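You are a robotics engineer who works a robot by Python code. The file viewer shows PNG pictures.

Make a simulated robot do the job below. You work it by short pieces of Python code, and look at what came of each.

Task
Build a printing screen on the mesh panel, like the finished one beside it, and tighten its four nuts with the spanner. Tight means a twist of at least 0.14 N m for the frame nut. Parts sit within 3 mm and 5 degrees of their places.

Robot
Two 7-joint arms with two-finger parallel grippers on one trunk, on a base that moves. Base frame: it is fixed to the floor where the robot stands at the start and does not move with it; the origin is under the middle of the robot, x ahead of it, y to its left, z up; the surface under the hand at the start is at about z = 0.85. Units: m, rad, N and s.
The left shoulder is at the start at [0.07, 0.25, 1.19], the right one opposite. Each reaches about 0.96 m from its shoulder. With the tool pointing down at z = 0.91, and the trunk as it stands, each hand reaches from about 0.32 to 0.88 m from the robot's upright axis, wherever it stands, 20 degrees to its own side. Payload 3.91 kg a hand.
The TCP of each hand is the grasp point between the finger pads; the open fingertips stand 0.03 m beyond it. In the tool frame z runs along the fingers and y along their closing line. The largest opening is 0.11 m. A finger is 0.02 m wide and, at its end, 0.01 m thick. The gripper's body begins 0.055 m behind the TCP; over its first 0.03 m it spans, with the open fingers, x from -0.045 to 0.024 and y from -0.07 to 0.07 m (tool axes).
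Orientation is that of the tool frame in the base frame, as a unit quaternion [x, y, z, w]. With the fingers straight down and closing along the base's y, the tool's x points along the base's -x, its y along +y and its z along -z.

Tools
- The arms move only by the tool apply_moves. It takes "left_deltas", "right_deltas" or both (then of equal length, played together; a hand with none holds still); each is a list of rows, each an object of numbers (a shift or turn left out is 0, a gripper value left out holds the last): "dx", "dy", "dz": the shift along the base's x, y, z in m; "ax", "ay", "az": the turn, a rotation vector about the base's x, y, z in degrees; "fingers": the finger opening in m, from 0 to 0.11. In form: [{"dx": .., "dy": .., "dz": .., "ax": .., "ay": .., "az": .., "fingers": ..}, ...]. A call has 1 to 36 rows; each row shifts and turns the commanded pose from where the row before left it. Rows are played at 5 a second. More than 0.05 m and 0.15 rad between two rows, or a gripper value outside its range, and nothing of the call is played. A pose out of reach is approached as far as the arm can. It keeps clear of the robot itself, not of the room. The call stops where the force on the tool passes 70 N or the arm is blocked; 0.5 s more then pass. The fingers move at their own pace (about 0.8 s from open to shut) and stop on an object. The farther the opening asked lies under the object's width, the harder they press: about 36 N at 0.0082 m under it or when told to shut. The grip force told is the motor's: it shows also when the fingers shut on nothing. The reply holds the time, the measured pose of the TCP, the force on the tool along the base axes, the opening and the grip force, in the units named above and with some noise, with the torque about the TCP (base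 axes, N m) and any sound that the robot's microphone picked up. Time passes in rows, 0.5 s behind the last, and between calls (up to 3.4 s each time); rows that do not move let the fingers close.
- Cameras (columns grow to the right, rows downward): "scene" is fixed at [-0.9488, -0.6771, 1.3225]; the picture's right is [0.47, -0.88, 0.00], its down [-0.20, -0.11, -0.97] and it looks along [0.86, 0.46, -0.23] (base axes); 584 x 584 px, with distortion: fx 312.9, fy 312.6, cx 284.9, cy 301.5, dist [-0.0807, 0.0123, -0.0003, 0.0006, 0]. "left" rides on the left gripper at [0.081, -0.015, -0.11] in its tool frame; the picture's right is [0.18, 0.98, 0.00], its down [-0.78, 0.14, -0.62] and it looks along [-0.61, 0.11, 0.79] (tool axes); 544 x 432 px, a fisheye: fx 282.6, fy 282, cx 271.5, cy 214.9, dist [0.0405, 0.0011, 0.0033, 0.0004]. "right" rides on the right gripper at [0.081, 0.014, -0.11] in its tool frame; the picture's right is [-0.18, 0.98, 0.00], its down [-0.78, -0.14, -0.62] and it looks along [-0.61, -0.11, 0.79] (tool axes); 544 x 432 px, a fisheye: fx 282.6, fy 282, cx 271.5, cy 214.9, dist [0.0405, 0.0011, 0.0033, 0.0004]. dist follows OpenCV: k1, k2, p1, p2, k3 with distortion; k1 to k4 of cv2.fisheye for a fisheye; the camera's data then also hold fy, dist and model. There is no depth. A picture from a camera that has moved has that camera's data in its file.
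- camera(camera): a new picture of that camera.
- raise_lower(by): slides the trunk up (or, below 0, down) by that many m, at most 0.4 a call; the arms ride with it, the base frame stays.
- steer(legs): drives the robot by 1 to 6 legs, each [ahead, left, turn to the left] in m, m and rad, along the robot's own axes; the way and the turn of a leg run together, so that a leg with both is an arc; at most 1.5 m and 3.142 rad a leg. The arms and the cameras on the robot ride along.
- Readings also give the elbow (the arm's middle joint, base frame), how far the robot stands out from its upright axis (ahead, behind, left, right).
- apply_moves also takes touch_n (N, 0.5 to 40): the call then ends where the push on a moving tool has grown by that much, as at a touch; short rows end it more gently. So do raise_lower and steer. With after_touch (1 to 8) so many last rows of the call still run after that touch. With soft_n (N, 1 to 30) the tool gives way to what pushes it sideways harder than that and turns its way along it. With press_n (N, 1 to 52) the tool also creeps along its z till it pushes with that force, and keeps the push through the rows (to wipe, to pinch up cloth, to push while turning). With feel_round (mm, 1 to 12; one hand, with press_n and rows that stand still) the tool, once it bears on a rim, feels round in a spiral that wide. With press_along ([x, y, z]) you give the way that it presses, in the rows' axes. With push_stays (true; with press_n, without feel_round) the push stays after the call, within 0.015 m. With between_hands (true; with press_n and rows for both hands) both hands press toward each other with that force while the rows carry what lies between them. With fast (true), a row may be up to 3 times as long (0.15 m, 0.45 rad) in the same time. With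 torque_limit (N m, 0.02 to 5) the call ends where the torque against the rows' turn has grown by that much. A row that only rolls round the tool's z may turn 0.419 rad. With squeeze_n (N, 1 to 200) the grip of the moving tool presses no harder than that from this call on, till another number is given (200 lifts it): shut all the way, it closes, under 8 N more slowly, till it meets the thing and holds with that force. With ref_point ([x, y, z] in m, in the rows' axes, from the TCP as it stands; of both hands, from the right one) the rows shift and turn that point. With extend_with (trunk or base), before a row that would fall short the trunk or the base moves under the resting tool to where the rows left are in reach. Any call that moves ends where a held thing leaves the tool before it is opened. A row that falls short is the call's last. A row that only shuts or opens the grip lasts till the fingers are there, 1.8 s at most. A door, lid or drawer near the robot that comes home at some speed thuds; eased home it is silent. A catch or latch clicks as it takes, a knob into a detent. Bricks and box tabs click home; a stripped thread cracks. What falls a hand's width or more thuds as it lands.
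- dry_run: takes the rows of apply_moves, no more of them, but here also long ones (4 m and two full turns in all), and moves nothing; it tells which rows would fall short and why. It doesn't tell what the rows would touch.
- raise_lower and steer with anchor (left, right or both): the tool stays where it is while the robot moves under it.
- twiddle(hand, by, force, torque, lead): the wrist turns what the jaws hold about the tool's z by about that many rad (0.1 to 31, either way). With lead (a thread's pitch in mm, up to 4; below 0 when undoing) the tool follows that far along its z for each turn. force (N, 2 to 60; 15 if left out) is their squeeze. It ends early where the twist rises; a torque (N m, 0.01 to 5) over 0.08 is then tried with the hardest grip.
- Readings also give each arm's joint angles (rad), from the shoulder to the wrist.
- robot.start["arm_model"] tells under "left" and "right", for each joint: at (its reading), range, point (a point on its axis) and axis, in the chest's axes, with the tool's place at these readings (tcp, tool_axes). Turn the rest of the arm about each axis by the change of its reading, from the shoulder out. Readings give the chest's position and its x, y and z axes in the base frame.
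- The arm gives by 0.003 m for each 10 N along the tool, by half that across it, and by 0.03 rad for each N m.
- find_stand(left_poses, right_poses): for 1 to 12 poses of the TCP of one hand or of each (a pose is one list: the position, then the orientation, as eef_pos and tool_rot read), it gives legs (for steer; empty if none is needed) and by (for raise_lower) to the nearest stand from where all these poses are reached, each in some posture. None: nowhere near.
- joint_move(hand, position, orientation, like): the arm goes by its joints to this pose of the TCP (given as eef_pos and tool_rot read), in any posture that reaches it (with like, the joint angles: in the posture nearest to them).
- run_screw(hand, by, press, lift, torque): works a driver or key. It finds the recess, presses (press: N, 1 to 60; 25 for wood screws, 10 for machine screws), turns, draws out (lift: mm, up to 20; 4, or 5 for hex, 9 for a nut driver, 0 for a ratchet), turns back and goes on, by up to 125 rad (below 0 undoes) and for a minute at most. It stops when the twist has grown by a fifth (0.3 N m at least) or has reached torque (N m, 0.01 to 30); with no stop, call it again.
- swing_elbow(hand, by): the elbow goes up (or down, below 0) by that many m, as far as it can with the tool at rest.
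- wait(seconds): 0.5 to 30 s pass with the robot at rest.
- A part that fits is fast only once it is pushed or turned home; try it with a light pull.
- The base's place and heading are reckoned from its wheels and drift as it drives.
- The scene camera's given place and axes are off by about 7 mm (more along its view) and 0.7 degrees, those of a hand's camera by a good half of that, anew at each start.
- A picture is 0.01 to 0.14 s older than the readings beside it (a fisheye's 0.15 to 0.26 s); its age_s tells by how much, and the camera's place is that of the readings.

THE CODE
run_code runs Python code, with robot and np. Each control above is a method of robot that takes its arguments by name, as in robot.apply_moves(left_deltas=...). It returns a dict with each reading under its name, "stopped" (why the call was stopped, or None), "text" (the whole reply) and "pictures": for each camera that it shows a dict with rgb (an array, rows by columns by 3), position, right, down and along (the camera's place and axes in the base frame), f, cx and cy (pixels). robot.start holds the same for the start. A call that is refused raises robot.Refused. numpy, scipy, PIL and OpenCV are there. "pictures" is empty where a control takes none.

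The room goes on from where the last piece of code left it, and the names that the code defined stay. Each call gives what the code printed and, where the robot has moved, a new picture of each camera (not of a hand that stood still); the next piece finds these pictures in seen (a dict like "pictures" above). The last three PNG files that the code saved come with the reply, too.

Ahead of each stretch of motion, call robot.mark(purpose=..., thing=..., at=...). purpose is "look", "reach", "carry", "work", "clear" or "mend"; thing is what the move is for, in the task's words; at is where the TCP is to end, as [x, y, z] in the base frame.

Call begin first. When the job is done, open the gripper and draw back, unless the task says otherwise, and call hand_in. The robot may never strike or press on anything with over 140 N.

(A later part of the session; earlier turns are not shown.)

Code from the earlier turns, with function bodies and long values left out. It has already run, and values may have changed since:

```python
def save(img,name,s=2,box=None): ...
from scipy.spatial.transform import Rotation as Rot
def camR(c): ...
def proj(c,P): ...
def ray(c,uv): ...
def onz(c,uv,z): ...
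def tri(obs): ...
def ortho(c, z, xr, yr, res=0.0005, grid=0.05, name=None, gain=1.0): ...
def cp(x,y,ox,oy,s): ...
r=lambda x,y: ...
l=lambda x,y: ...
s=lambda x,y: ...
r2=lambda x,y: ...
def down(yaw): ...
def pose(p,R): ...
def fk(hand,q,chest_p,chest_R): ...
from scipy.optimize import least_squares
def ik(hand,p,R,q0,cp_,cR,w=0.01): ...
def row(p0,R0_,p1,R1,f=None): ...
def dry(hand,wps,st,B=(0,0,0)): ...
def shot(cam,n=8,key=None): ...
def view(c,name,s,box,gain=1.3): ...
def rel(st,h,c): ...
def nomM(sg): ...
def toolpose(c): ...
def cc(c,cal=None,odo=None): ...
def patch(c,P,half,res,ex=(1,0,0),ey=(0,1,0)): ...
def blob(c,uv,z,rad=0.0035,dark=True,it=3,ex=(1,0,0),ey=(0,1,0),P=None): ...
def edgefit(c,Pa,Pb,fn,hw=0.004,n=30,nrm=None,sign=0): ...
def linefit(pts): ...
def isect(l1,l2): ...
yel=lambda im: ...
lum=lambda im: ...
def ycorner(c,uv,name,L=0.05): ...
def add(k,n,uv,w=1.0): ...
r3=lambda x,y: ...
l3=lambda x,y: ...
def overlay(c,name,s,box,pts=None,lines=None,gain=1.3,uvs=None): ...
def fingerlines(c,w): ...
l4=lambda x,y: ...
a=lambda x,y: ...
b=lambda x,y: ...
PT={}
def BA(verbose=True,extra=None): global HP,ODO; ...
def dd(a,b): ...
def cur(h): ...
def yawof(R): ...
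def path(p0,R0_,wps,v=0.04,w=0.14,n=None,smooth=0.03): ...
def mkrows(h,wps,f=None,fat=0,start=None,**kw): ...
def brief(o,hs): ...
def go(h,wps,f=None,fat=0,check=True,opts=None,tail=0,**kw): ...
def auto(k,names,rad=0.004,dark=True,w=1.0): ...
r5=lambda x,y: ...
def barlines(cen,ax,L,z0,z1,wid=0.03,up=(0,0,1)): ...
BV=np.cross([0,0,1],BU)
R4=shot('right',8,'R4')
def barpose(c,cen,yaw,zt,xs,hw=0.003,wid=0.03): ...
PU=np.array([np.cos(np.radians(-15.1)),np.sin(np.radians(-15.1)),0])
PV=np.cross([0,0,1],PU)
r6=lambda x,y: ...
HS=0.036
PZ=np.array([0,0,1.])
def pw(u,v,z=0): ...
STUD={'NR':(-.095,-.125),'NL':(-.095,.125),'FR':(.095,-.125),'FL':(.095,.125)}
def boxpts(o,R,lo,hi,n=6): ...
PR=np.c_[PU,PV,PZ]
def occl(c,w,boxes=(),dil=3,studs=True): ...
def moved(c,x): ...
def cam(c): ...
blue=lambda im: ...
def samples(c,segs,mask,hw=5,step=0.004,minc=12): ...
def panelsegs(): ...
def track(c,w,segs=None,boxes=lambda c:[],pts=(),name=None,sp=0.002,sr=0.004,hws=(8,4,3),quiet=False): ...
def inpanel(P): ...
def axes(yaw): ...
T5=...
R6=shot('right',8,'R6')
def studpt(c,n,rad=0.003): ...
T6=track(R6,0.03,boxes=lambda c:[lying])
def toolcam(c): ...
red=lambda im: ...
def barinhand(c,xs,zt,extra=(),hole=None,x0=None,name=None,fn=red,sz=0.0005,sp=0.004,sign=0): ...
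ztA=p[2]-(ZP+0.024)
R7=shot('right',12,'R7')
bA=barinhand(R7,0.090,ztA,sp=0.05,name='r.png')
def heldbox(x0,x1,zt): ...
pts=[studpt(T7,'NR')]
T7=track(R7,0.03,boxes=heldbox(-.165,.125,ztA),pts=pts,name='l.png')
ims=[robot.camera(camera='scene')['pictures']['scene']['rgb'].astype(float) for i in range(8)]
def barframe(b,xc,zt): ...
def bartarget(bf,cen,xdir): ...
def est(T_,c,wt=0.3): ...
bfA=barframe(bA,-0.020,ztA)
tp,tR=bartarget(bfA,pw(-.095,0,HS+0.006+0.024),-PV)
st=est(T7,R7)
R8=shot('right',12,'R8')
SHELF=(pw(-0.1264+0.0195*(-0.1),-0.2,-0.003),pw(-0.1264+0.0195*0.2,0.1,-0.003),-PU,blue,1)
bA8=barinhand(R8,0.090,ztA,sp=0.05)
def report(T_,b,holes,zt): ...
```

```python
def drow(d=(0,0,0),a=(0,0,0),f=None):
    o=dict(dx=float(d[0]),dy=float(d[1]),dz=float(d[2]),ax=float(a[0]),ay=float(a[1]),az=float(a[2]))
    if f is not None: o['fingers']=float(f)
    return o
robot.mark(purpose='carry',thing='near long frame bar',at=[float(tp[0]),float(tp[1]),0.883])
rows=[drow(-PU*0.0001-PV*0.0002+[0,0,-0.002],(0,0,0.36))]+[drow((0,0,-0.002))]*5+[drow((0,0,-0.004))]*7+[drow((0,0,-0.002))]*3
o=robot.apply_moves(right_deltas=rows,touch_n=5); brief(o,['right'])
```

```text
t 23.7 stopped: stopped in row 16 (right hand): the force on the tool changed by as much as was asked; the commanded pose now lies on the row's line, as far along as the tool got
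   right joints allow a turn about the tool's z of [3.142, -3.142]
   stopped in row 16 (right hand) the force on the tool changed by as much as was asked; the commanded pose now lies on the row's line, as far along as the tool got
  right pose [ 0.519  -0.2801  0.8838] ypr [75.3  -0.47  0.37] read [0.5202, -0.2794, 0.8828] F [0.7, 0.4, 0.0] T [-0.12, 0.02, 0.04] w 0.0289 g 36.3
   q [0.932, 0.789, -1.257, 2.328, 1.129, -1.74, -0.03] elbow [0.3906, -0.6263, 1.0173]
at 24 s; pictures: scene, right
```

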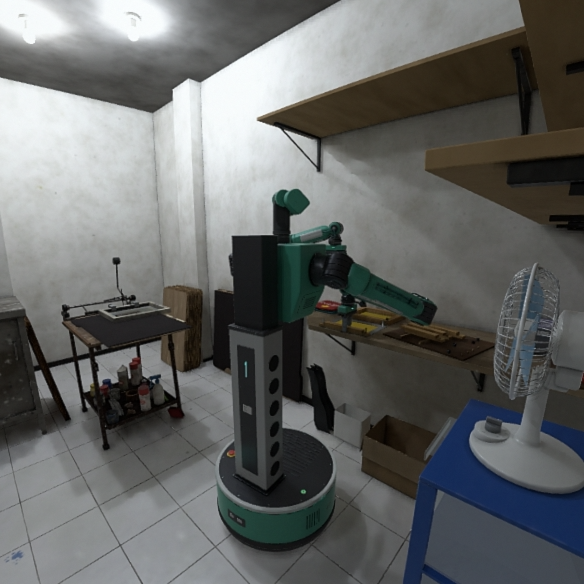

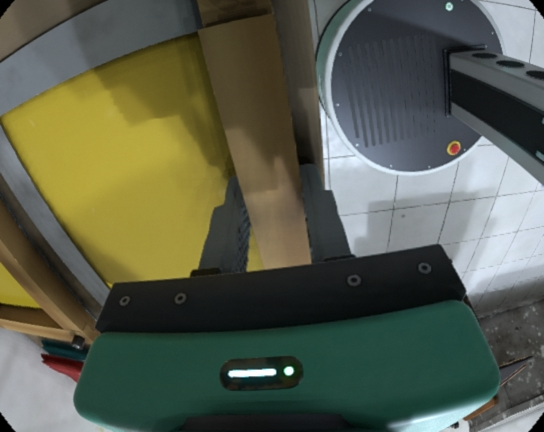

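```python
def RU(deg): return Rot.from_rotvec(PU*np.radians(deg))
Y0=74.9
RHr=RU(90)*down(Y0); RHl=RU(-90)*down(Y0)
print(RHr.as_matrix().T,RHl.as_matrix().T)
HO=pw(-0.05,0.08); HO[2]=1.12
def rowsto(h,wps,start=None):
    p,R=start or cur(h); rows=[]
    for P,Q in wps: rows.append(row(p,R,P,Q)); p,R=np.array(P),Q
    return rows
Lw=HO+PV*0.25+PZ*0.035
gB=(PT['B_l']+PT['B_r'])/2; gC=(PT['C_l']+PT['C_r'])/2; gD=(PT['D_l']+PT['D_r'])/2
def atz(P,z): return np.array([P[0],P[1],z])
p,R=cur('right')
Wr=[(atz(p,0.95),R),(atz(gB,0.97),down(60)),(atz(gB,0.90),down(60)),(atz(gB,0.96),down(60)),(atz(pw(0,.125),0.95),down(165)),(atz(pw(0,.125),0.883),down(165)),(atz(pw(0,.125),0.95),down(165)),
    (atz(gC,0.97),down(60)),(atz(gC,0.90),down(60)),(atz(gC,0.96),down(60)),(atz(pw(0,-.125),0.95),down(165)),(atz(pw(0,-.125),0.883),down(165)),(atz(pw(0,-.125),0.95),down(165)),
    (atz(gD,0.97),down(60)),(atz(gD,0.90),down(60)),(atz(gD,1.0),down(60)),(HO-PV*0.0215-PZ*0.015,RHr),(HO-PV*0.0215-PZ*0.015,RHr),(HO-PV*0.15,RHr),(atz(pw(-.05,-.35),1.05),down(60)),(atz(pw(-.05,-.35),1.05),down(60))]
Wl=[(Lw,RHl)]*17+[(HO+PV*0.0215+PZ*0.035,RHl)]*2+[(atz(pw(.095,-.035),1.0),down(Y0)),(atz(pw(.095,-.035),0.883),down(Y0))]
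print(robot.dry_run(right_deltas=rowsto('right',Wr),left_deltas=rowsto('left',Wl))['text'])
cpos=np.array(o['chest position']); cR=np.array(o['chest axes']).T
print(ik('left',Lw,RHl,np.array(o['left_joint angles']),cpos,cR), ik('right',HO,RHr,np.array(o['right_joint angles']),cpos,cR))
```

```text
[[ 0.     -0.     -1.    ]
 [-0.9655  0.2605 -0.    ]
 [ 0.2605  0.9655 -0.    ]] [[ 0.     -0.      1.    ]
 [-0.9655  0.2605  0.    ]
 [-0.2605 -0.9655 -0.    ]]
every row is in reach
(array([ 1.1737,  1.2042, -1.1898,  2.0198, -0.1761,  0.9089, -1.4848]), np.float64(0.00012656617216415947)) (array([ 0.3789,  0.4948, -0.2821,  2.2849,  1.6833, -0.9845, -0.5492]), np.float64(0.00011413801980160602))
at 24 s; pictures: scene
```

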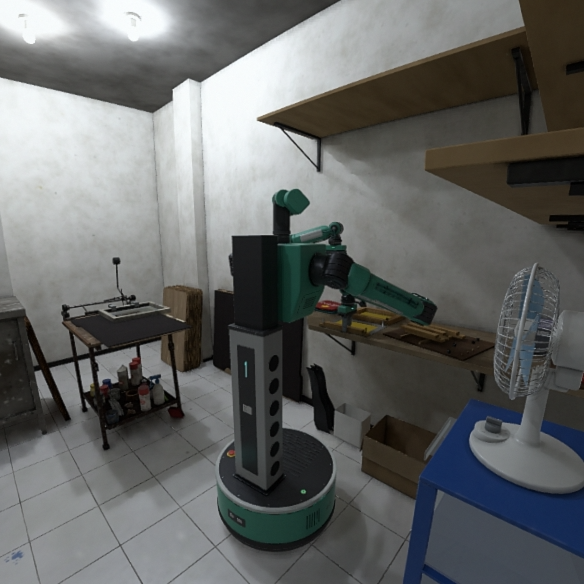

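```python
def go2(wr,wl,fr=None,fl=None,opts=None,tail=0,sr=None,sl=None,check=True,**kw):
    n=max(len(mkrows('right',wr,start=sr,**kw)),len(mkrows('left',wl,start=sl,**kw)))
    rr=mkrows('right',wr,fr,start=sr,n=n,**kw)+[drow()]*tail; rl=mkrows('left',wl,fl,start=sl,n=n,**kw)+[drow()]*tail
    if check:
        t=robot.dry_run(right_deltas=rr,left_deltas=rl)['text']
        if 'every row is in reach' not in t: print('NOT MOVED:',t); return None
    o=robot.apply_moves(right_deltas=rr,left_deltas=rl,**(opts or {})); brief(o,['right','left']); return o
p,R=cur('right')
robot.mark(purpose='clear',thing='near long frame bar',at=[float(p[0]),float(p[1]),0.94])
o=robot.apply_moves(right_deltas=[drow(f=0.048)])
gB=PT['B_r']+BV*0.087
robot.mark(purpose='reach',thing='first short frame bar',at=[float(gB[0]),float(gB[1]),0.901])
o=go2([(atz(p,0.96),R),(atz(gB,0.965),down(60.1))],[(Lw,RHl)],fl=0.055,v=0.035,w=0.125,smooth=0.025,tail=1)
```

```text
t 29.1 stopped: None
   left joints allow a turn about the tool's z of [2.443, -5.061]
   right joints allow a turn about the tool's z of [3.665, -2.094]
  right pose [ 0.5388 -0.6352  0.9652] ypr [60.23 -0.16 -0.12] read [0.5387, -0.6345, 0.9638] F [0.1, -1.0, -0.7] T [-0.03, 0.0, -0.01] w 0.0484 g 0.2
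   q [0.967, 1.51, -1.038, 1.96, 1.51, -1.515, -0.752] elbow [0.1773, -0.725, 1.1777]
  left pose [0.6539 0.0463 1.1561] ypr [ 90.15  15.08 -89.93] read [0.6524, 0.0448, 1.1563] F [0.8, -0.1, 0.3] T [-0.02, 0.01, -0.02] w 0.0548 g 0.0
   q [0.913, 1.155, -0.873, 2.033, -0.33, 0.934, -1.342] elbow [0.4614, 0.5059, 1.0953]
at 29 s; pictures: scene, right, left
```

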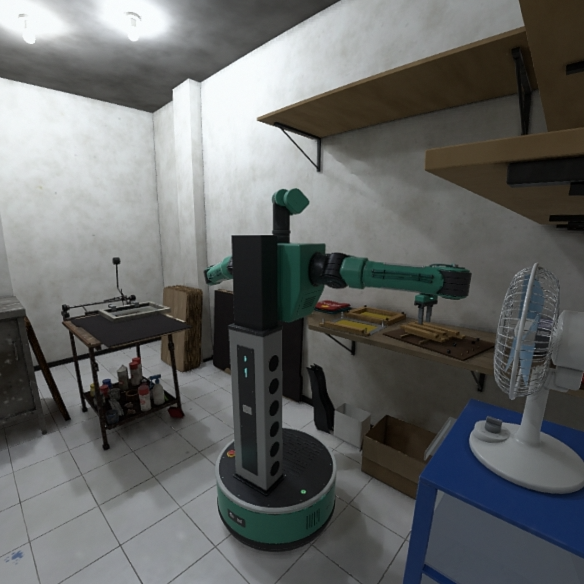

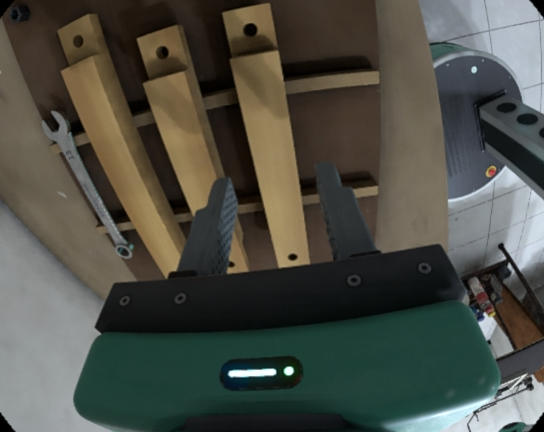

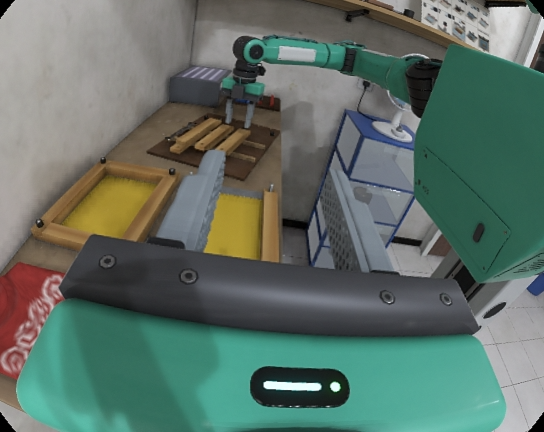

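```python
def trackpts(c,pts,sp=0.0015,sr=0.003,sig=0.3):
    c0=cam(c)
    def f(x):
        d=moved(c0,x); return np.r_[x[:3]/sp,x[3:]/sr,np.ravel([(proj(d,a)[0]-b)/sig for a,b in pts])]
    s=least_squares(f,np.zeros(6),loss='soft_l1',x_scale=1e-3); print('corr',np.round(s.x*1e3,1),'res',np.round(s.fun[6:]*sig,1)); return moved(c0,s.x)
def holes(c,names,rad=0.0044):
    d=cam(c); out=[]
    for n in names:
        uv,dia=blob(d,None,None,rad,P=PT[n],it=6); out.append((PT[n],uv))
        if abs(dia-2*rad)>0.0012: print('odd hole',n,dia)
    return out
R9=shot('right',8,'R9'); L9=shot('left',8,'L9')
T9=trackpts(R9,holes(R9,['B_r','B_l','C_r','D_r']))
hb=onz(T9,holes(R9,['B_r'])[0][1],PT['B_r'][2])[0]; bp=barpose(T9,hb,60.1,0.8928,(0.02,0.16)); print(hb,bp)
yw=bp[:,1].mean(); gB=atz(hb+axes(yw)[:,0]*0.087,0.9015)
robot.mark(purpose='reach',thing='first short frame bar',at=[float(a) for a in gB])
o=go('right',[(gB,down(yw))],start=est(T9,R9),v=0.022)
o=robot.apply_moves(right_deltas=[drow(f=0.0)]); brief(o,['right'])
```

```text
corr [-1.6 -0.5 -0.8  9.1  0.6  3.2] res [-0.3 -0.   0.2  0.1 -0.  -0.1  0.2 -0. ]
[ 0.4965 -0.709   0.8806] [[ 0.0151 60.1821  0.    ]
 [-0.0152 60.1842  0.    ]]
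t 30.4 stopped: None
   right joints allow a turn about the tool's z of [3.665, -2.269]
  right pose [ 0.5437 -0.6311  0.9018] ypr [59.82  0.19  0.07] read [0.5425, -0.6321, 0.8997] F [0.2, 0.9, 0.1] T [0.0, 0.0, 0.01] w 0.0484 g 0.0
   q [0.878, 1.47, -1.094, 1.925, 1.435, -1.393, -0.735] elbow [0.1861, -0.7245, 1.162]
t 31.7 stopped: None
   left_mean force [-0.03, 0.05, -0.22]
   right_mean force [0.51, 0.0, 0.73]
   right joints allow a turn about the tool's z of [3.665, -2.269]
  right pose [ 0.5419 -0.6326  0.9026] ypr [59.73  0.17  0.07] read [0.5408, -0.6329, 0.9019] F [0.2, 2.6, 3.2] T [0.04, -0.07, 0.0] w 0.0291 g 35.7
   q [0.878, 1.471, -1.093, 1.925, 1.436, -1.395, -0.737] elbow [0.1861, -0.7245, 1.162]
at 32 s; pictures: scene, right, left
```

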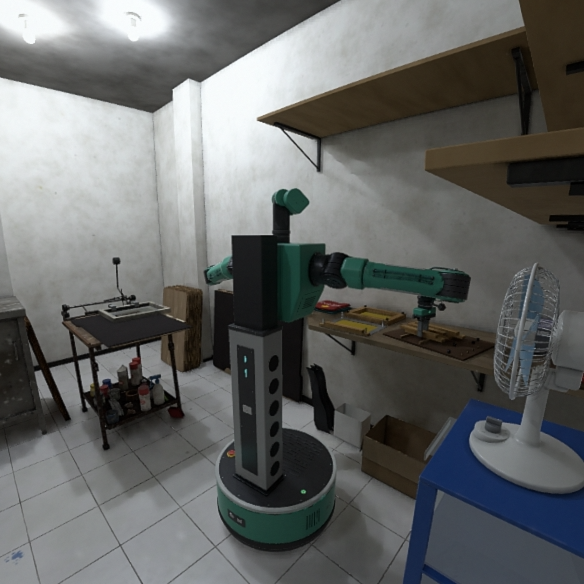

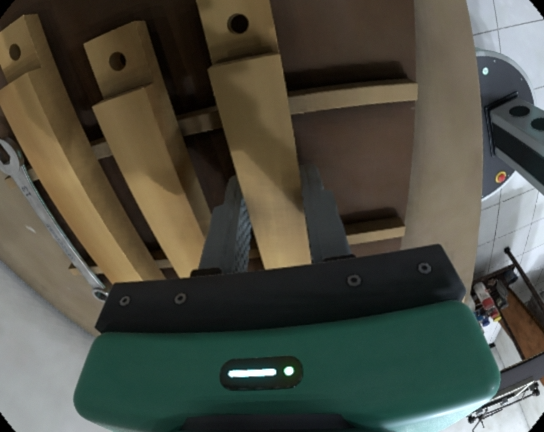

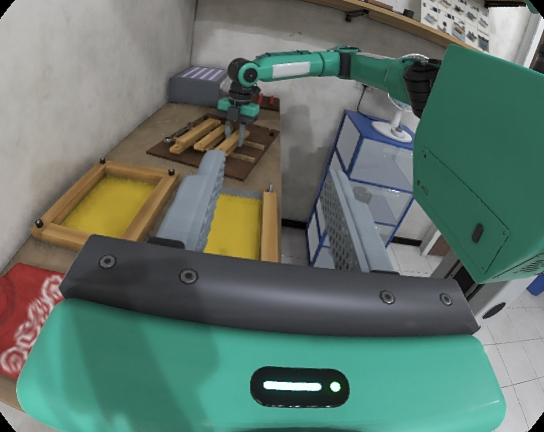

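```python
R10=shot('right',8,'R10')
T10=trackpts(R10,holes(R10,['C_r','D_r'])); ztB=T10['tool'][0][2]-0.8928; print(T10['tool'][0],ztB)
def handhole(c,x,z):
    uv,d=blob(toolcam(c),None,None,0.0044,P=[x,0,z],it=5); print('hole dia',round(d,4),uv); return ([x,0,z],uv)
bB=barinhand(R10,0.072,ztB,hole=handhole(R10,0.087,ztB+0.012),name='r.png',sp=0.003)
bfB=barframe(bB,-0.008,ztB)
tp,tR=bartarget(bfB,pw(0,.125,HS+0.007+0.024),PU); print(tp,yawof(tR))
robot.mark(purpose='carry',thing='first short frame bar',at=[float(tp[0]),float(tp[1]),0.883])
st=est(T10,R10); p=st[0]
o=go('right',[(p+[0,0,0.06],st[1]),(atz(tp,0.955)-PV*0.04,Rot.from_euler('z',-6,degrees=True)*tR),(tp,tR)],start=st,v=0.028,w=0.11,smooth=0.02,tail=1)
```

```text
corr [-0.9 -0.3 -1.3  0.7  0.3 -0.1] res [-0. -0.  0.  0.]
[ 0.5409 -0.6329  0.9013] 0.008543762062110716
hole dia 0.0086 [237.8632  23.5582]
bar in hand mm/mrad [ 0.92 -0.41  0.3   0.03 -5.49] bias -0.03 {0: (22, 0.13), 1: (22, 0.08), 3: (8, 0.09), 4: (12, 0.48)}
[ 0.6552 -0.1668  0.9253] [164.5855   0.0014   0.0004]
t 37.1 stopped: None
   right joints allow a turn about the tool's z of [4.712, -1.396]
  right pose [ 0.6539 -0.1668  0.9235] ypr [164.73  -0.14  -0.07] read [0.6544, -0.1666, 0.9235] F [-0.1, 0.2, -0.3] T [0.03, -0.01, -0.02] w 0.0291 g 36.3
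   q [1.225, 0.405, -1.374, 1.874, 1.278, -1.714, -1.604] elbow [0.5243, -0.5146, 1.0655]
at 37 s; pictures: scene, right, left, r.png
```

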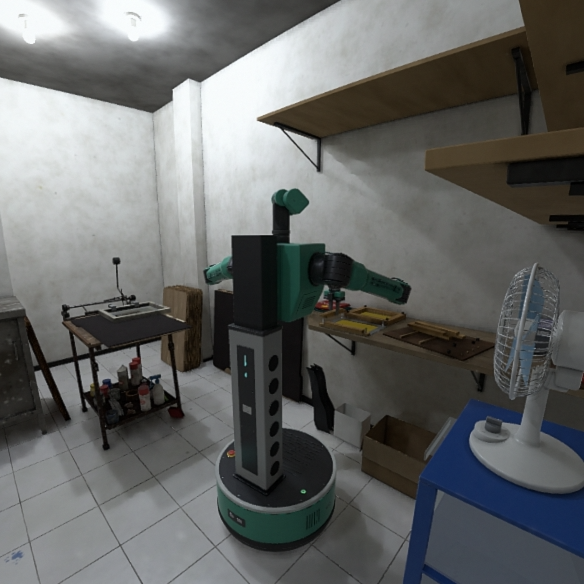

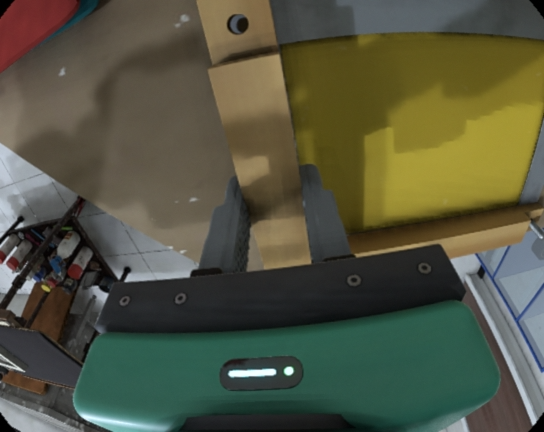

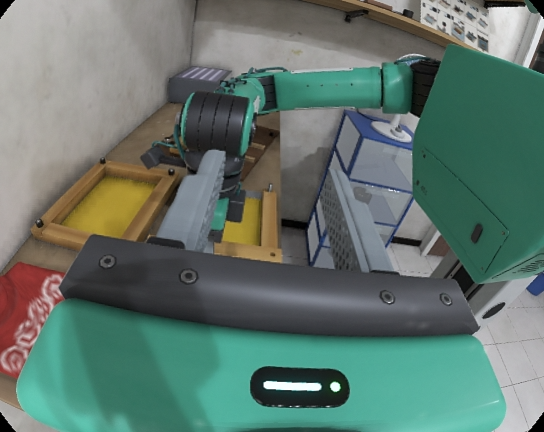

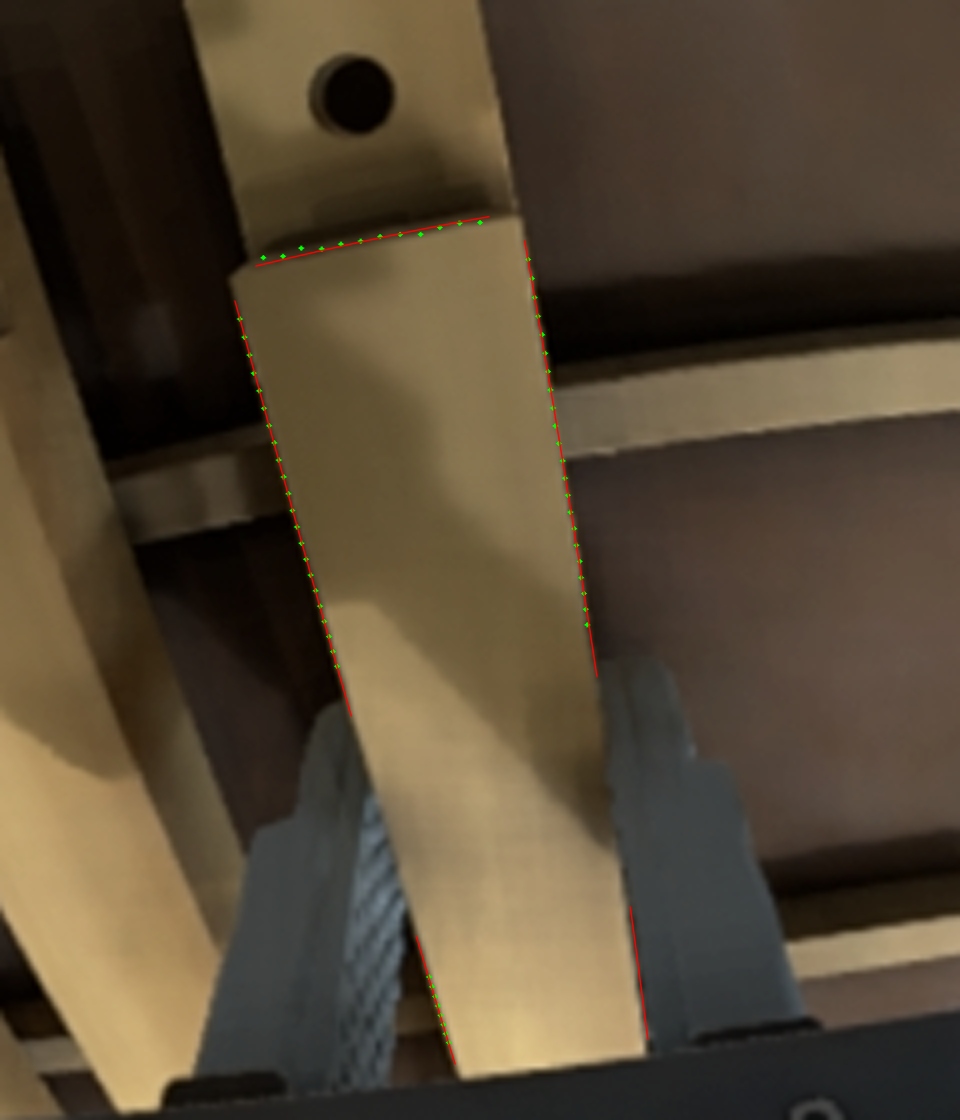

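```python
R11=shot('right',12,'R11')
bB=barinhand(R11,0.073,ztB,hole=None,sp=0.003)
boxA=boxpts(pw(-.095,0),PR,(-.016,-.141,0),(.016,.141,.025),10)
def hb_(x0,x1,zt,more): return lambda c: heldbox(x0,x1,zt)(c)+more
segA=[(pw(-.08,-.105,.024),pw(-.08,.105,.024),-PU,red,0)]
T11=track(R11,0.03,segs=panelsegs(),boxes=hb_(-.12,.105,ztB,[boxA]),name='r.png'); print(T11['tool'][0],yawof(Rot.from_matrix(T11['tool'][1])))
report(T11,bB,{'FL':0.088,'NL':-0.102},ztB)
def circ(P,r_,ex=(1,0,0),ey=(0,1,0)): return [np.array(P)+r_*(np.cos(t)*np.array(ex)+np.sin(t)*np.array(ey)) for t in np.linspace(0,2*np.pi,25)]
p,R=T11['tool']
overlay(T11,'l.png',20,(215,0,265,50),lines=[circ(pw(*STUD['FL'],HS),0.003),circ(p+R@bB([0.088,0,ztB+.012])[0],0.0045),circ(p+R@bB([0.088,0,ztB+.024])[0],0.0045)])
```

```text
bar in hand mm/mrad [-0.42 -0.62  0.23 -1.23 -3.18] bias -0.31 {0: (22, 0.14), 1: (19, 0.1), 3: (8, 0.22), 4: (12, 0.09)}
track: n 58 med 0.07 corr mm/mrad [ 1.7  0.1 -0.5  0.6  0.7 -3.3] sd [0.6  1.66 1.55 3.8  3.7  0.94] bias -0.0 {1: (42, 0.01), 7: (16, 0.01)}
[ 0.6556 -0.1667  0.9229] [164.54    -0.1029  -0.0382]
   FL hole-stud mm (u,v) 0.06 0.16, bottom over tip 4.7
   NL hole-stud mm (u,v) 0.06 0.75, bottom over tip 4.6
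at 37 s; pictures: r.png, l.png
```

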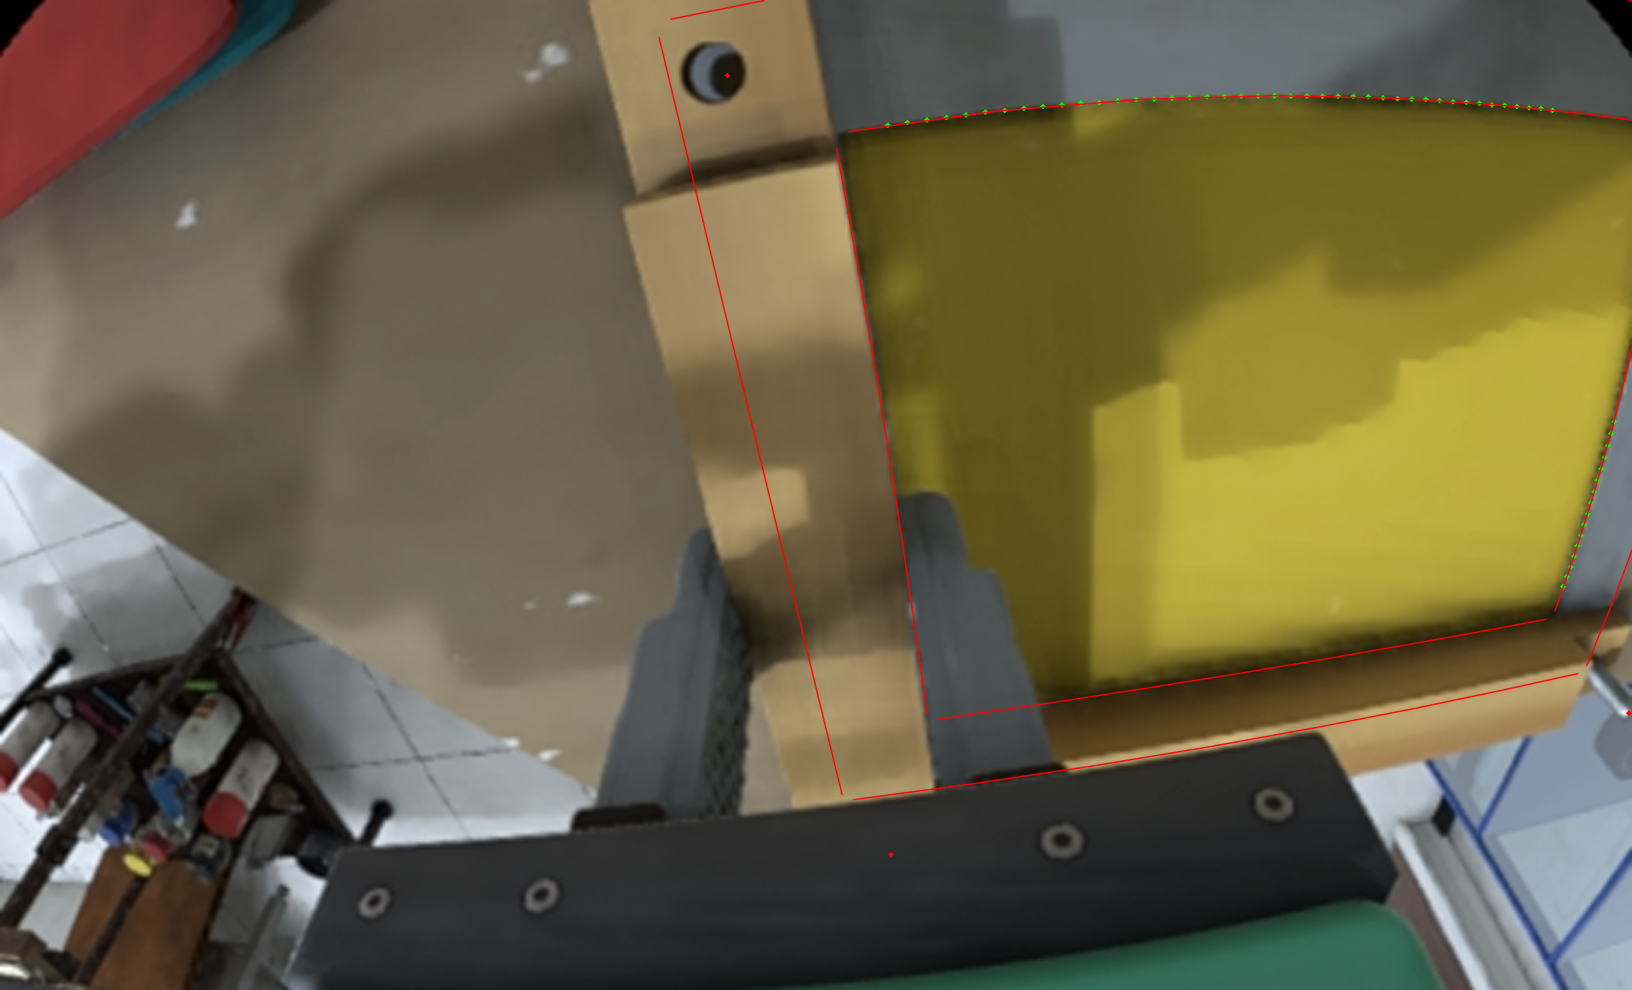

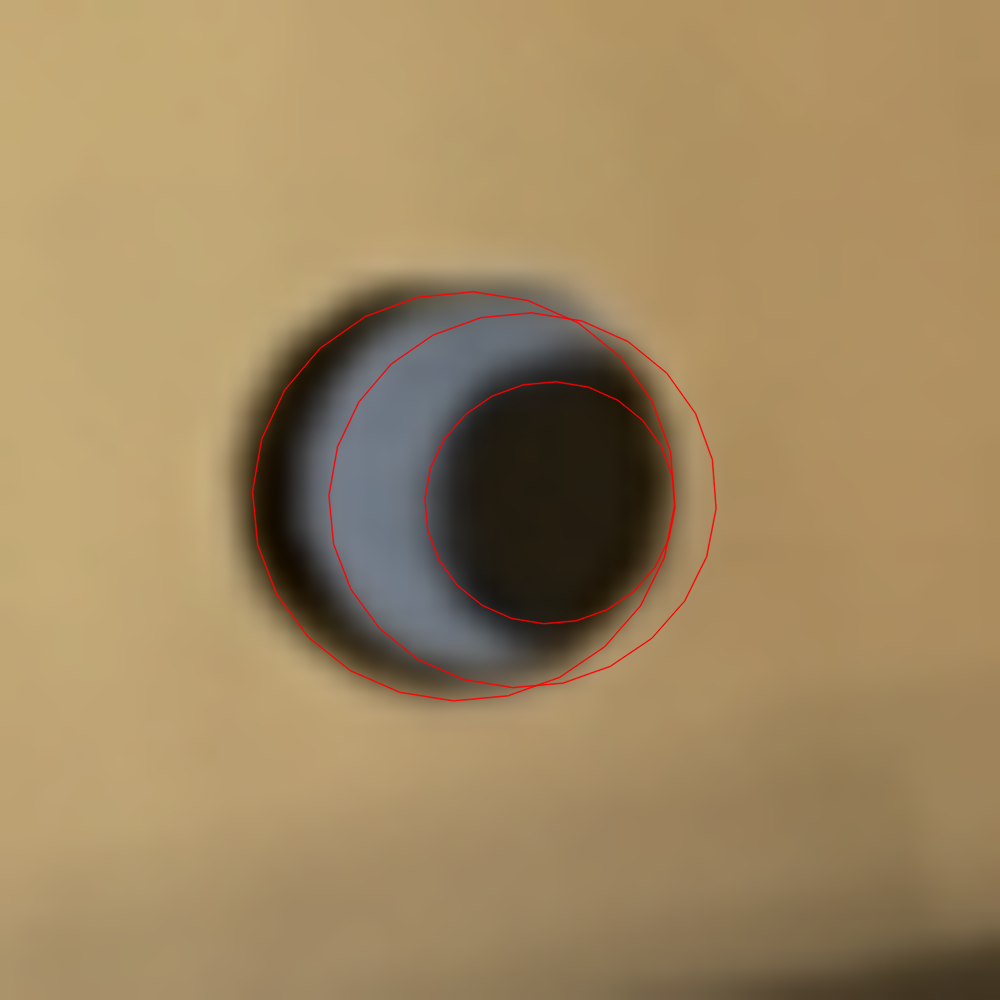

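```python
T11=track(R11,0.03,segs=panelsegs(),boxes=hb_(-.12,.105,ztB,[boxA]),pts=[(pw(*STUD['FL'],HS-0.001),cp(597,503,215,0,20))])
report(T11,bB,{'FL':0.088,'NL':-0.102},ztB)
def correction(T_,b,holes,zt):
    p,R=T_['tool']; Hs=np.array([p+R@b([x,0,zt+0.024])[0] for x in holes.values()]); Ss=np.array([pw(*STUD[n],HS) for n in holes])
    a=np.arctan2(*(Ss[0]-Ss[1])[[1,0]])-np.arctan2(*(Hs[0]-Hs[1])[[1,0]]); a=(a+np.pi)%(2*np.pi)-np.pi
    d=Ss.mean(0)-(p+Rot.from_euler('z',a).apply(Hs.mean(0)-p)); gap=-d[2]; d[2]=0
    print('shift mm',d*1e3,'turn',np.degrees(a),'gap',gap); return d,np.degrees(a),gap
def insertrows(d,a,gap):
    rest=gap+HS+0.003-0.001-0.010-0.006; k=int(np.ceil(rest/0.004))
    return [drow(d+[0,0,-0.001],(0,0,a))]+[drow((0,0,-0.002))]*5+[drow((0,0,-rest/k))]*k+[drow((0,0,-0.002))]*3
robot.mark(purpose='carry',thing='first short frame bar',at=[float(tp[0]),float(tp[1]),0.882])
o=robot.apply_moves(right_deltas=insertrows(*correction(T11,bB,{'FL':0.088,'NL':-0.102},ztB)),touch_n=6); brief(o,['right'])
```

```text
track: n 58 med 0.06 corr mm/mrad [ 2.2  1.   0.4  1.3  2.  -3.5] sd [0.23 0.24 1.   3.87 4.23 0.93] bias 0.1 {1: (42, -0.01), 7: (16, 0.01)}
   FL hole-stud mm (u,v) 0.26 1.11, bottom over tip 5.6
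   NL hole-stud mm (u,v) 0.26 1.74, bottom over tip 5.7
shift mm [-0.6127 -1.2832  0.    ] turn 0.18894631674413173 gap 0.005627075921851854
t 41.1 stopped: stopped in row 16 (right hand): the force on the tool changed by as much as was asked; the commanded pose now lies on the row's line, as far along as the tool got
   right joints allow a turn about the tool's z of [4.712, -1.396]
   stopped in row 16 (right hand) the force on the tool changed by as much as was asked; the commanded pose now lies on the row's line, as far along as the tool got
  right pose [ 0.6542 -0.1668  0.8856] ypr [164.69  -0.01  -0.09] read [0.6543, -0.1675, 0.8851] F [0.2, 1.0, 0.4] T [0.03, 0.0, 0.0] w 0.0291 g 35.9
   q [1.175, 0.408, -1.412, 1.848, 1.216, -1.662, -1.623] elbow [0.5151, -0.5139, 1.0496]
at 41 s; pictures: scene, right
```

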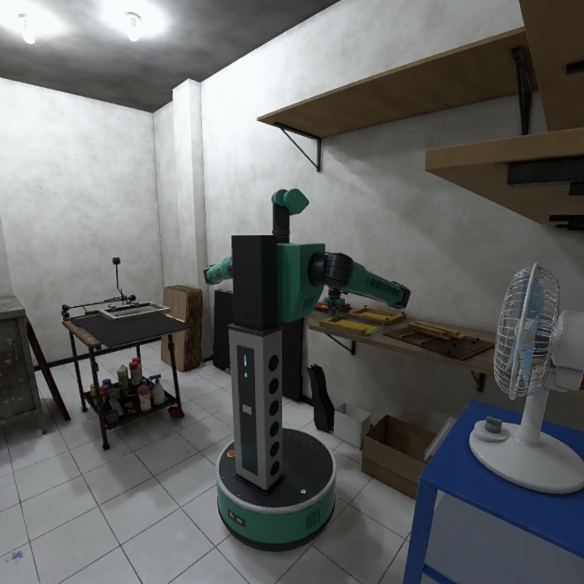

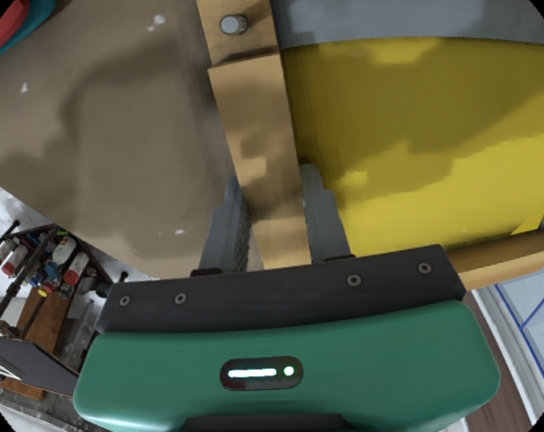

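```python
p,R=cur('right')
robot.mark(purpose='clear',thing='first short frame bar',at=[float(p[0]),float(p[1]),0.95])
o=robot.apply_moves(right_deltas=[drow(f=0.048)])
gC=PT['C_r']+BV*0.087
robot.mark(purpose='reach',thing='second short frame bar',at=[float(gC[0]),float(gC[1]),0.901])
o=go('right',[(atz(p,0.96),R),(atz(gC,0.965),down(60.2))],v=0.04,w=0.135,smooth=0.025,tail=1)
```

```text
t 46.1 stopped: None
   right joints allow a turn about the tool's z of [3.84, -2.094]
  right pose [ 0.5913 -0.6652  0.9631] ypr [60.65 -0.2   0.11] read [0.5915, -0.6652, 0.9613] F [0.1, 0.2, 0.1] T [0.03, 0.01, 0.0] w 0.0481 g 0.1
   q [1.044, 1.384, -1.061, 1.761, 1.477, -1.573, -0.848] elbow [0.2204, -0.723, 1.154]
at 46 s; pictures: scene, right, left
```

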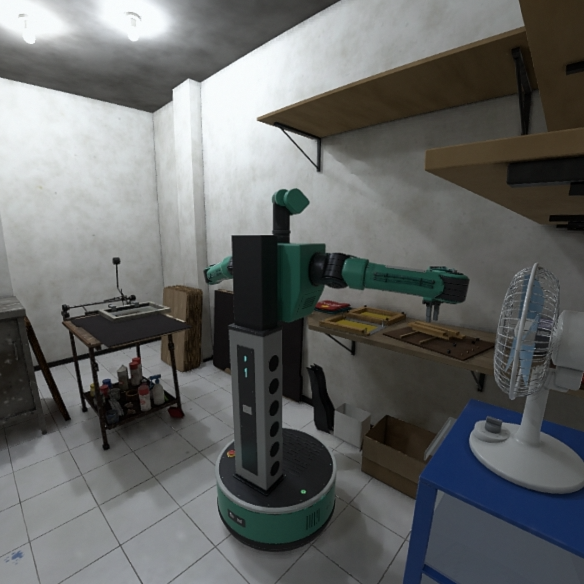

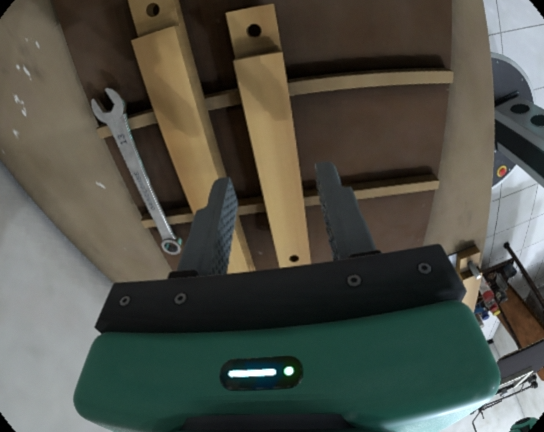

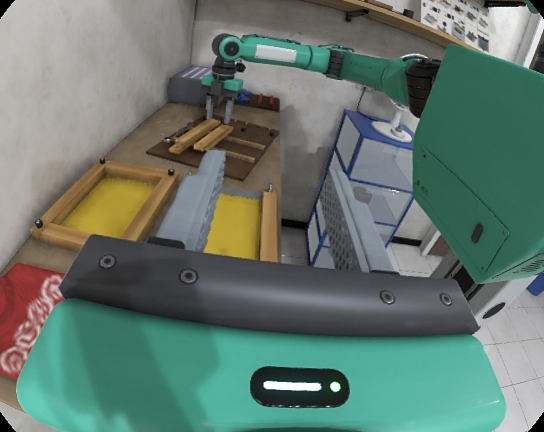

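```python
R12=shot('right',8,'R12')
hs=holes(R12,['C_r','C_l','D_r']); T12=trackpts(R12,hs)
hb=onz(T12,hs[0][1],PT['C_r'][2])[0]; bp=barpose(T12,hb,60.3,0.8928,(0.02,0.16)); print(hb,bp)
yw=bp[:,1].mean(); gC=atz(hb+axes(yw)[:,0]*0.087,0.9015)
assert abs(yw-60.3)<0.5 and np.linalg.norm(hb-PT['C_r'])<0.001
robot.mark(purpose='reach',thing='second short frame bar',at=[float(a) for a in gC])
o=go('right',[(gC,down(yw))],start=est(T12,R12),v=0.022)
o=robot.apply_moves(right_deltas=[drow(f=0.0)]); brief(o,['right'])
```

```text
corr [-1.1 -1.3 -0.4  1.7 -0.1  3.6] res [-0.2 -0.3  0.1  0.1  0.2  0.2]
[ 0.5485 -0.7384  0.8806] [[ 0.015  60.2474  0.    ]
 [-0.0153 60.2755  0.    ]]
t 47.6 stopped: None
   right joints allow a turn about the tool's z of [3.84, -2.094]
  right pose [ 0.593  -0.6584  0.9023] ypr [59.55  0.26 -0.48] read [0.5934, -0.6589, 0.9008] F [0.4, 0.1, 0.7] T [0.01, 0.06, 0.02] w 0.0481 g 0.2
   q [0.991, 1.353, -1.148, 1.737, 1.419, -1.452, -0.815] elbow [0.2293, -0.7182, 1.143]
t 48.5 stopped: None
   left_mean force [0.07, -0.26, 0.3]
   right_mean force [0.05, -0.31, 0.47]
   right joints allow a turn about the tool's z of [3.84, -2.094]
  right pose [ 0.5929 -0.6584  0.9022] ypr [59.53  0.39 -0.42] read [0.5933, -0.6588, 0.9007] F [-1.0, -0.3, 0.5] T [0.01, -0.03, 0.03] w 0.0291 g 36.4
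   q [0.991, 1.351, -1.148, 1.735, 1.421, -1.454, -0.815] elbow [0.2266, -0.721, 1.1427]
at 49 s; pictures: scene, right
```

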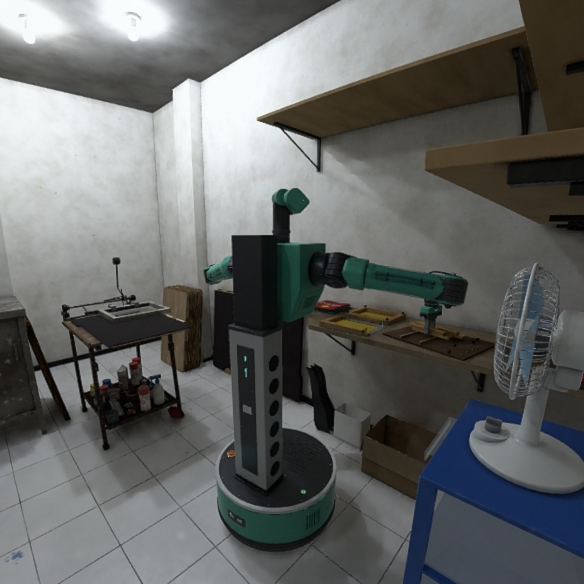

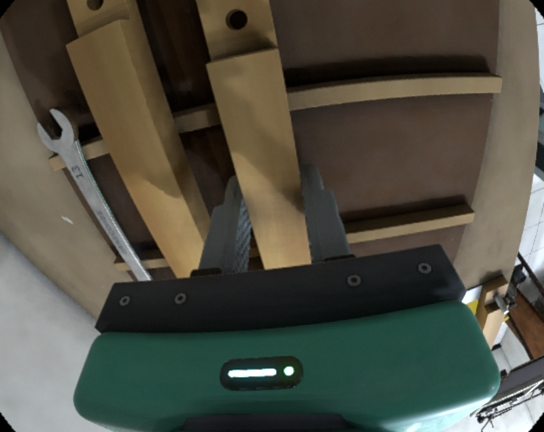

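```python
R13=shot('right',8,'R13'); ztC=0.0085
bC=barinhand(R13,0.075,ztC,hole=handhole(R13,0.090,ztC+0.012),sp=0.003)
bfC=barframe(bC,-0.005,ztC)
tp,tR=bartarget(bfC,pw(0,-.125,HS+0.008+0.024),PU); print(tp,yawof(tR))
robot.mark(purpose='carry',thing='second short frame bar',at=[float(tp[0]),float(tp[1]),0.883])
p,R=cur('right')
o=go('right',[(p+[0,0,0.06],R),(atz(tp,0.955)-PV*0.03,Rot.from_euler('z',-6,degrees=True)*tR),(tp,tR)],v=0.028,w=0.12,smooth=0.02,tail=1)
```

```text
hole dia 0.0088 [236.2868  19.5146]
bar in hand mm/mrad [-0.21 -0.52  0.43 -0.53 -5.96] bias -0.07 {0: (24, 0.09), 1: (24, 0.08), 3: (8, 0.05), 4: (12, 0.1)}
[ 0.5883 -0.4078  0.9264] [164.5585  -0.029   -0.0079]
t 53.6 stopped: None
   right joints allow a turn about the tool's z of [5.061, -1.047]
  right pose [ 0.5898 -0.41    0.9259] ypr [164.5    0.14   0.08] read [0.5886, -0.4097, 0.926] F [1.2, 0.0, -1.0] T [-0.01, -0.02, 0.02] w 0.0291 g 35.5
   q [1.093, 1.047, -1.218, 2.129, 1.337, -1.634, -1.981] elbow [0.3371, -0.6868, 1.096]
at 54 s; pictures: scene, right, left
```

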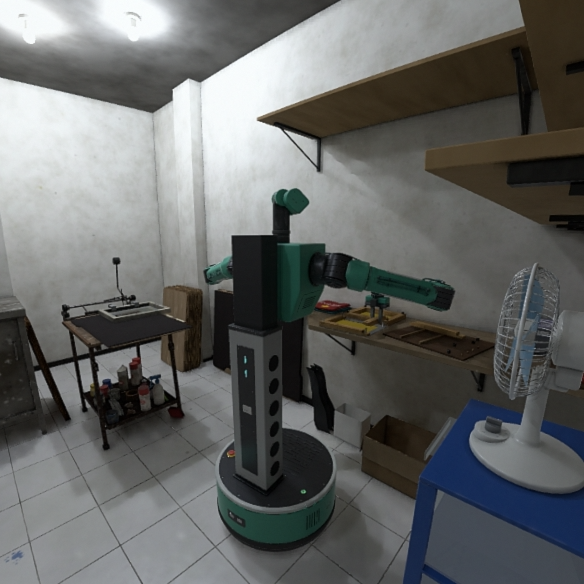

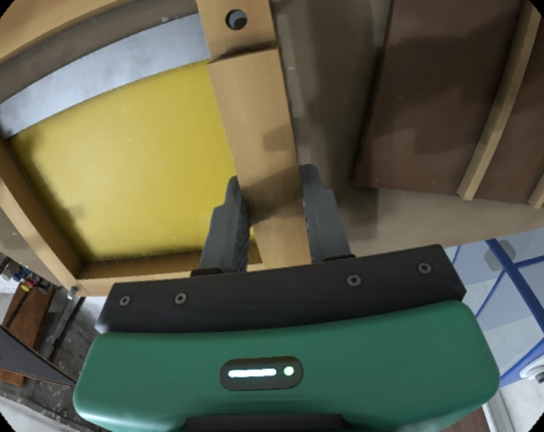

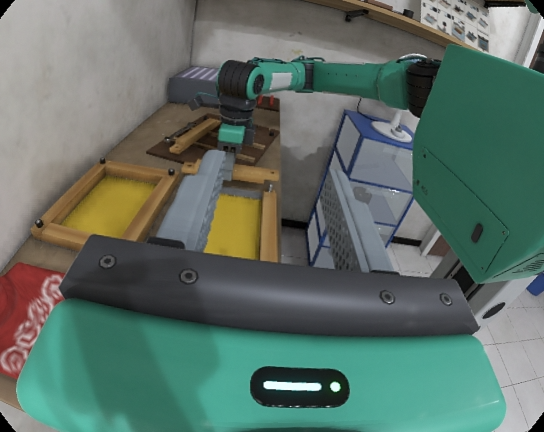

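```python
R14=shot('right',12,'R14')
bC2=barinhand(R14,0.075,ztC,hole=None,sp=0.003)
boxB=boxpts(pw(0,.125),PR,(-.111,-.016,0),(.111,.016,.025),10)
T14=track(R14,0.03,segs=panelsegs(),boxes=hb_(-.12,.105,ztC,[boxA,boxB]),name='r.png'); print(T14['tool'][0],yawof(Rot.from_matrix(T14['tool'][1])))
report(T14,bC,{'FR':0.090,'NR':-0.100},ztC); report(T14,bC2,{'FR':0.090,'NR':-0.100},ztC)
p,R=T14['tool']
overlay(T14,'l.png',20,(215,0,265,50),lines=[circ(pw(*STUD['FR'],HS-.001),0.004),circ(p+R@bC([0.090,0,ztC+.012])[0],0.0047),circ(p+R@bC([0.090,0,ztC+.024])[0],0.0047)])
```

```text
bar in hand mm/mrad [ -0.12  -0.55   0.11 -30.63  -6.56] bias -0.59 {0: (24, 0.06), 1: (24, 0.18), 3: (8, 0.11), 4: (12, 0.09)}
track: n 90 med 0.04 corr mm/mrad [-0.   0.   0.9 -0.9 -0.  -0.1] sd [0.61 1.93 1.49 3.94 3.9  0.65] bias 0.01 {0: (44, -0.01), 1: (46, 0.01)}
[ 0.5898 -0.4099  0.9268] [164.4999   0.1369   0.0299]
   FR hole-stud mm (u,v) 1.95 -1.74, bottom over tip 8.1
   NR hole-stud mm (u,v) 1.95 -1.54, bottom over tip 8.7
   FR hole-stud mm (u,v) 1.27 -1.65, bottom over tip 5.7
   NR hole-stud mm (u,v) 1.37 -1.56, bottom over tip 12.0
at 54 s; pictures: r.png, l.png
```

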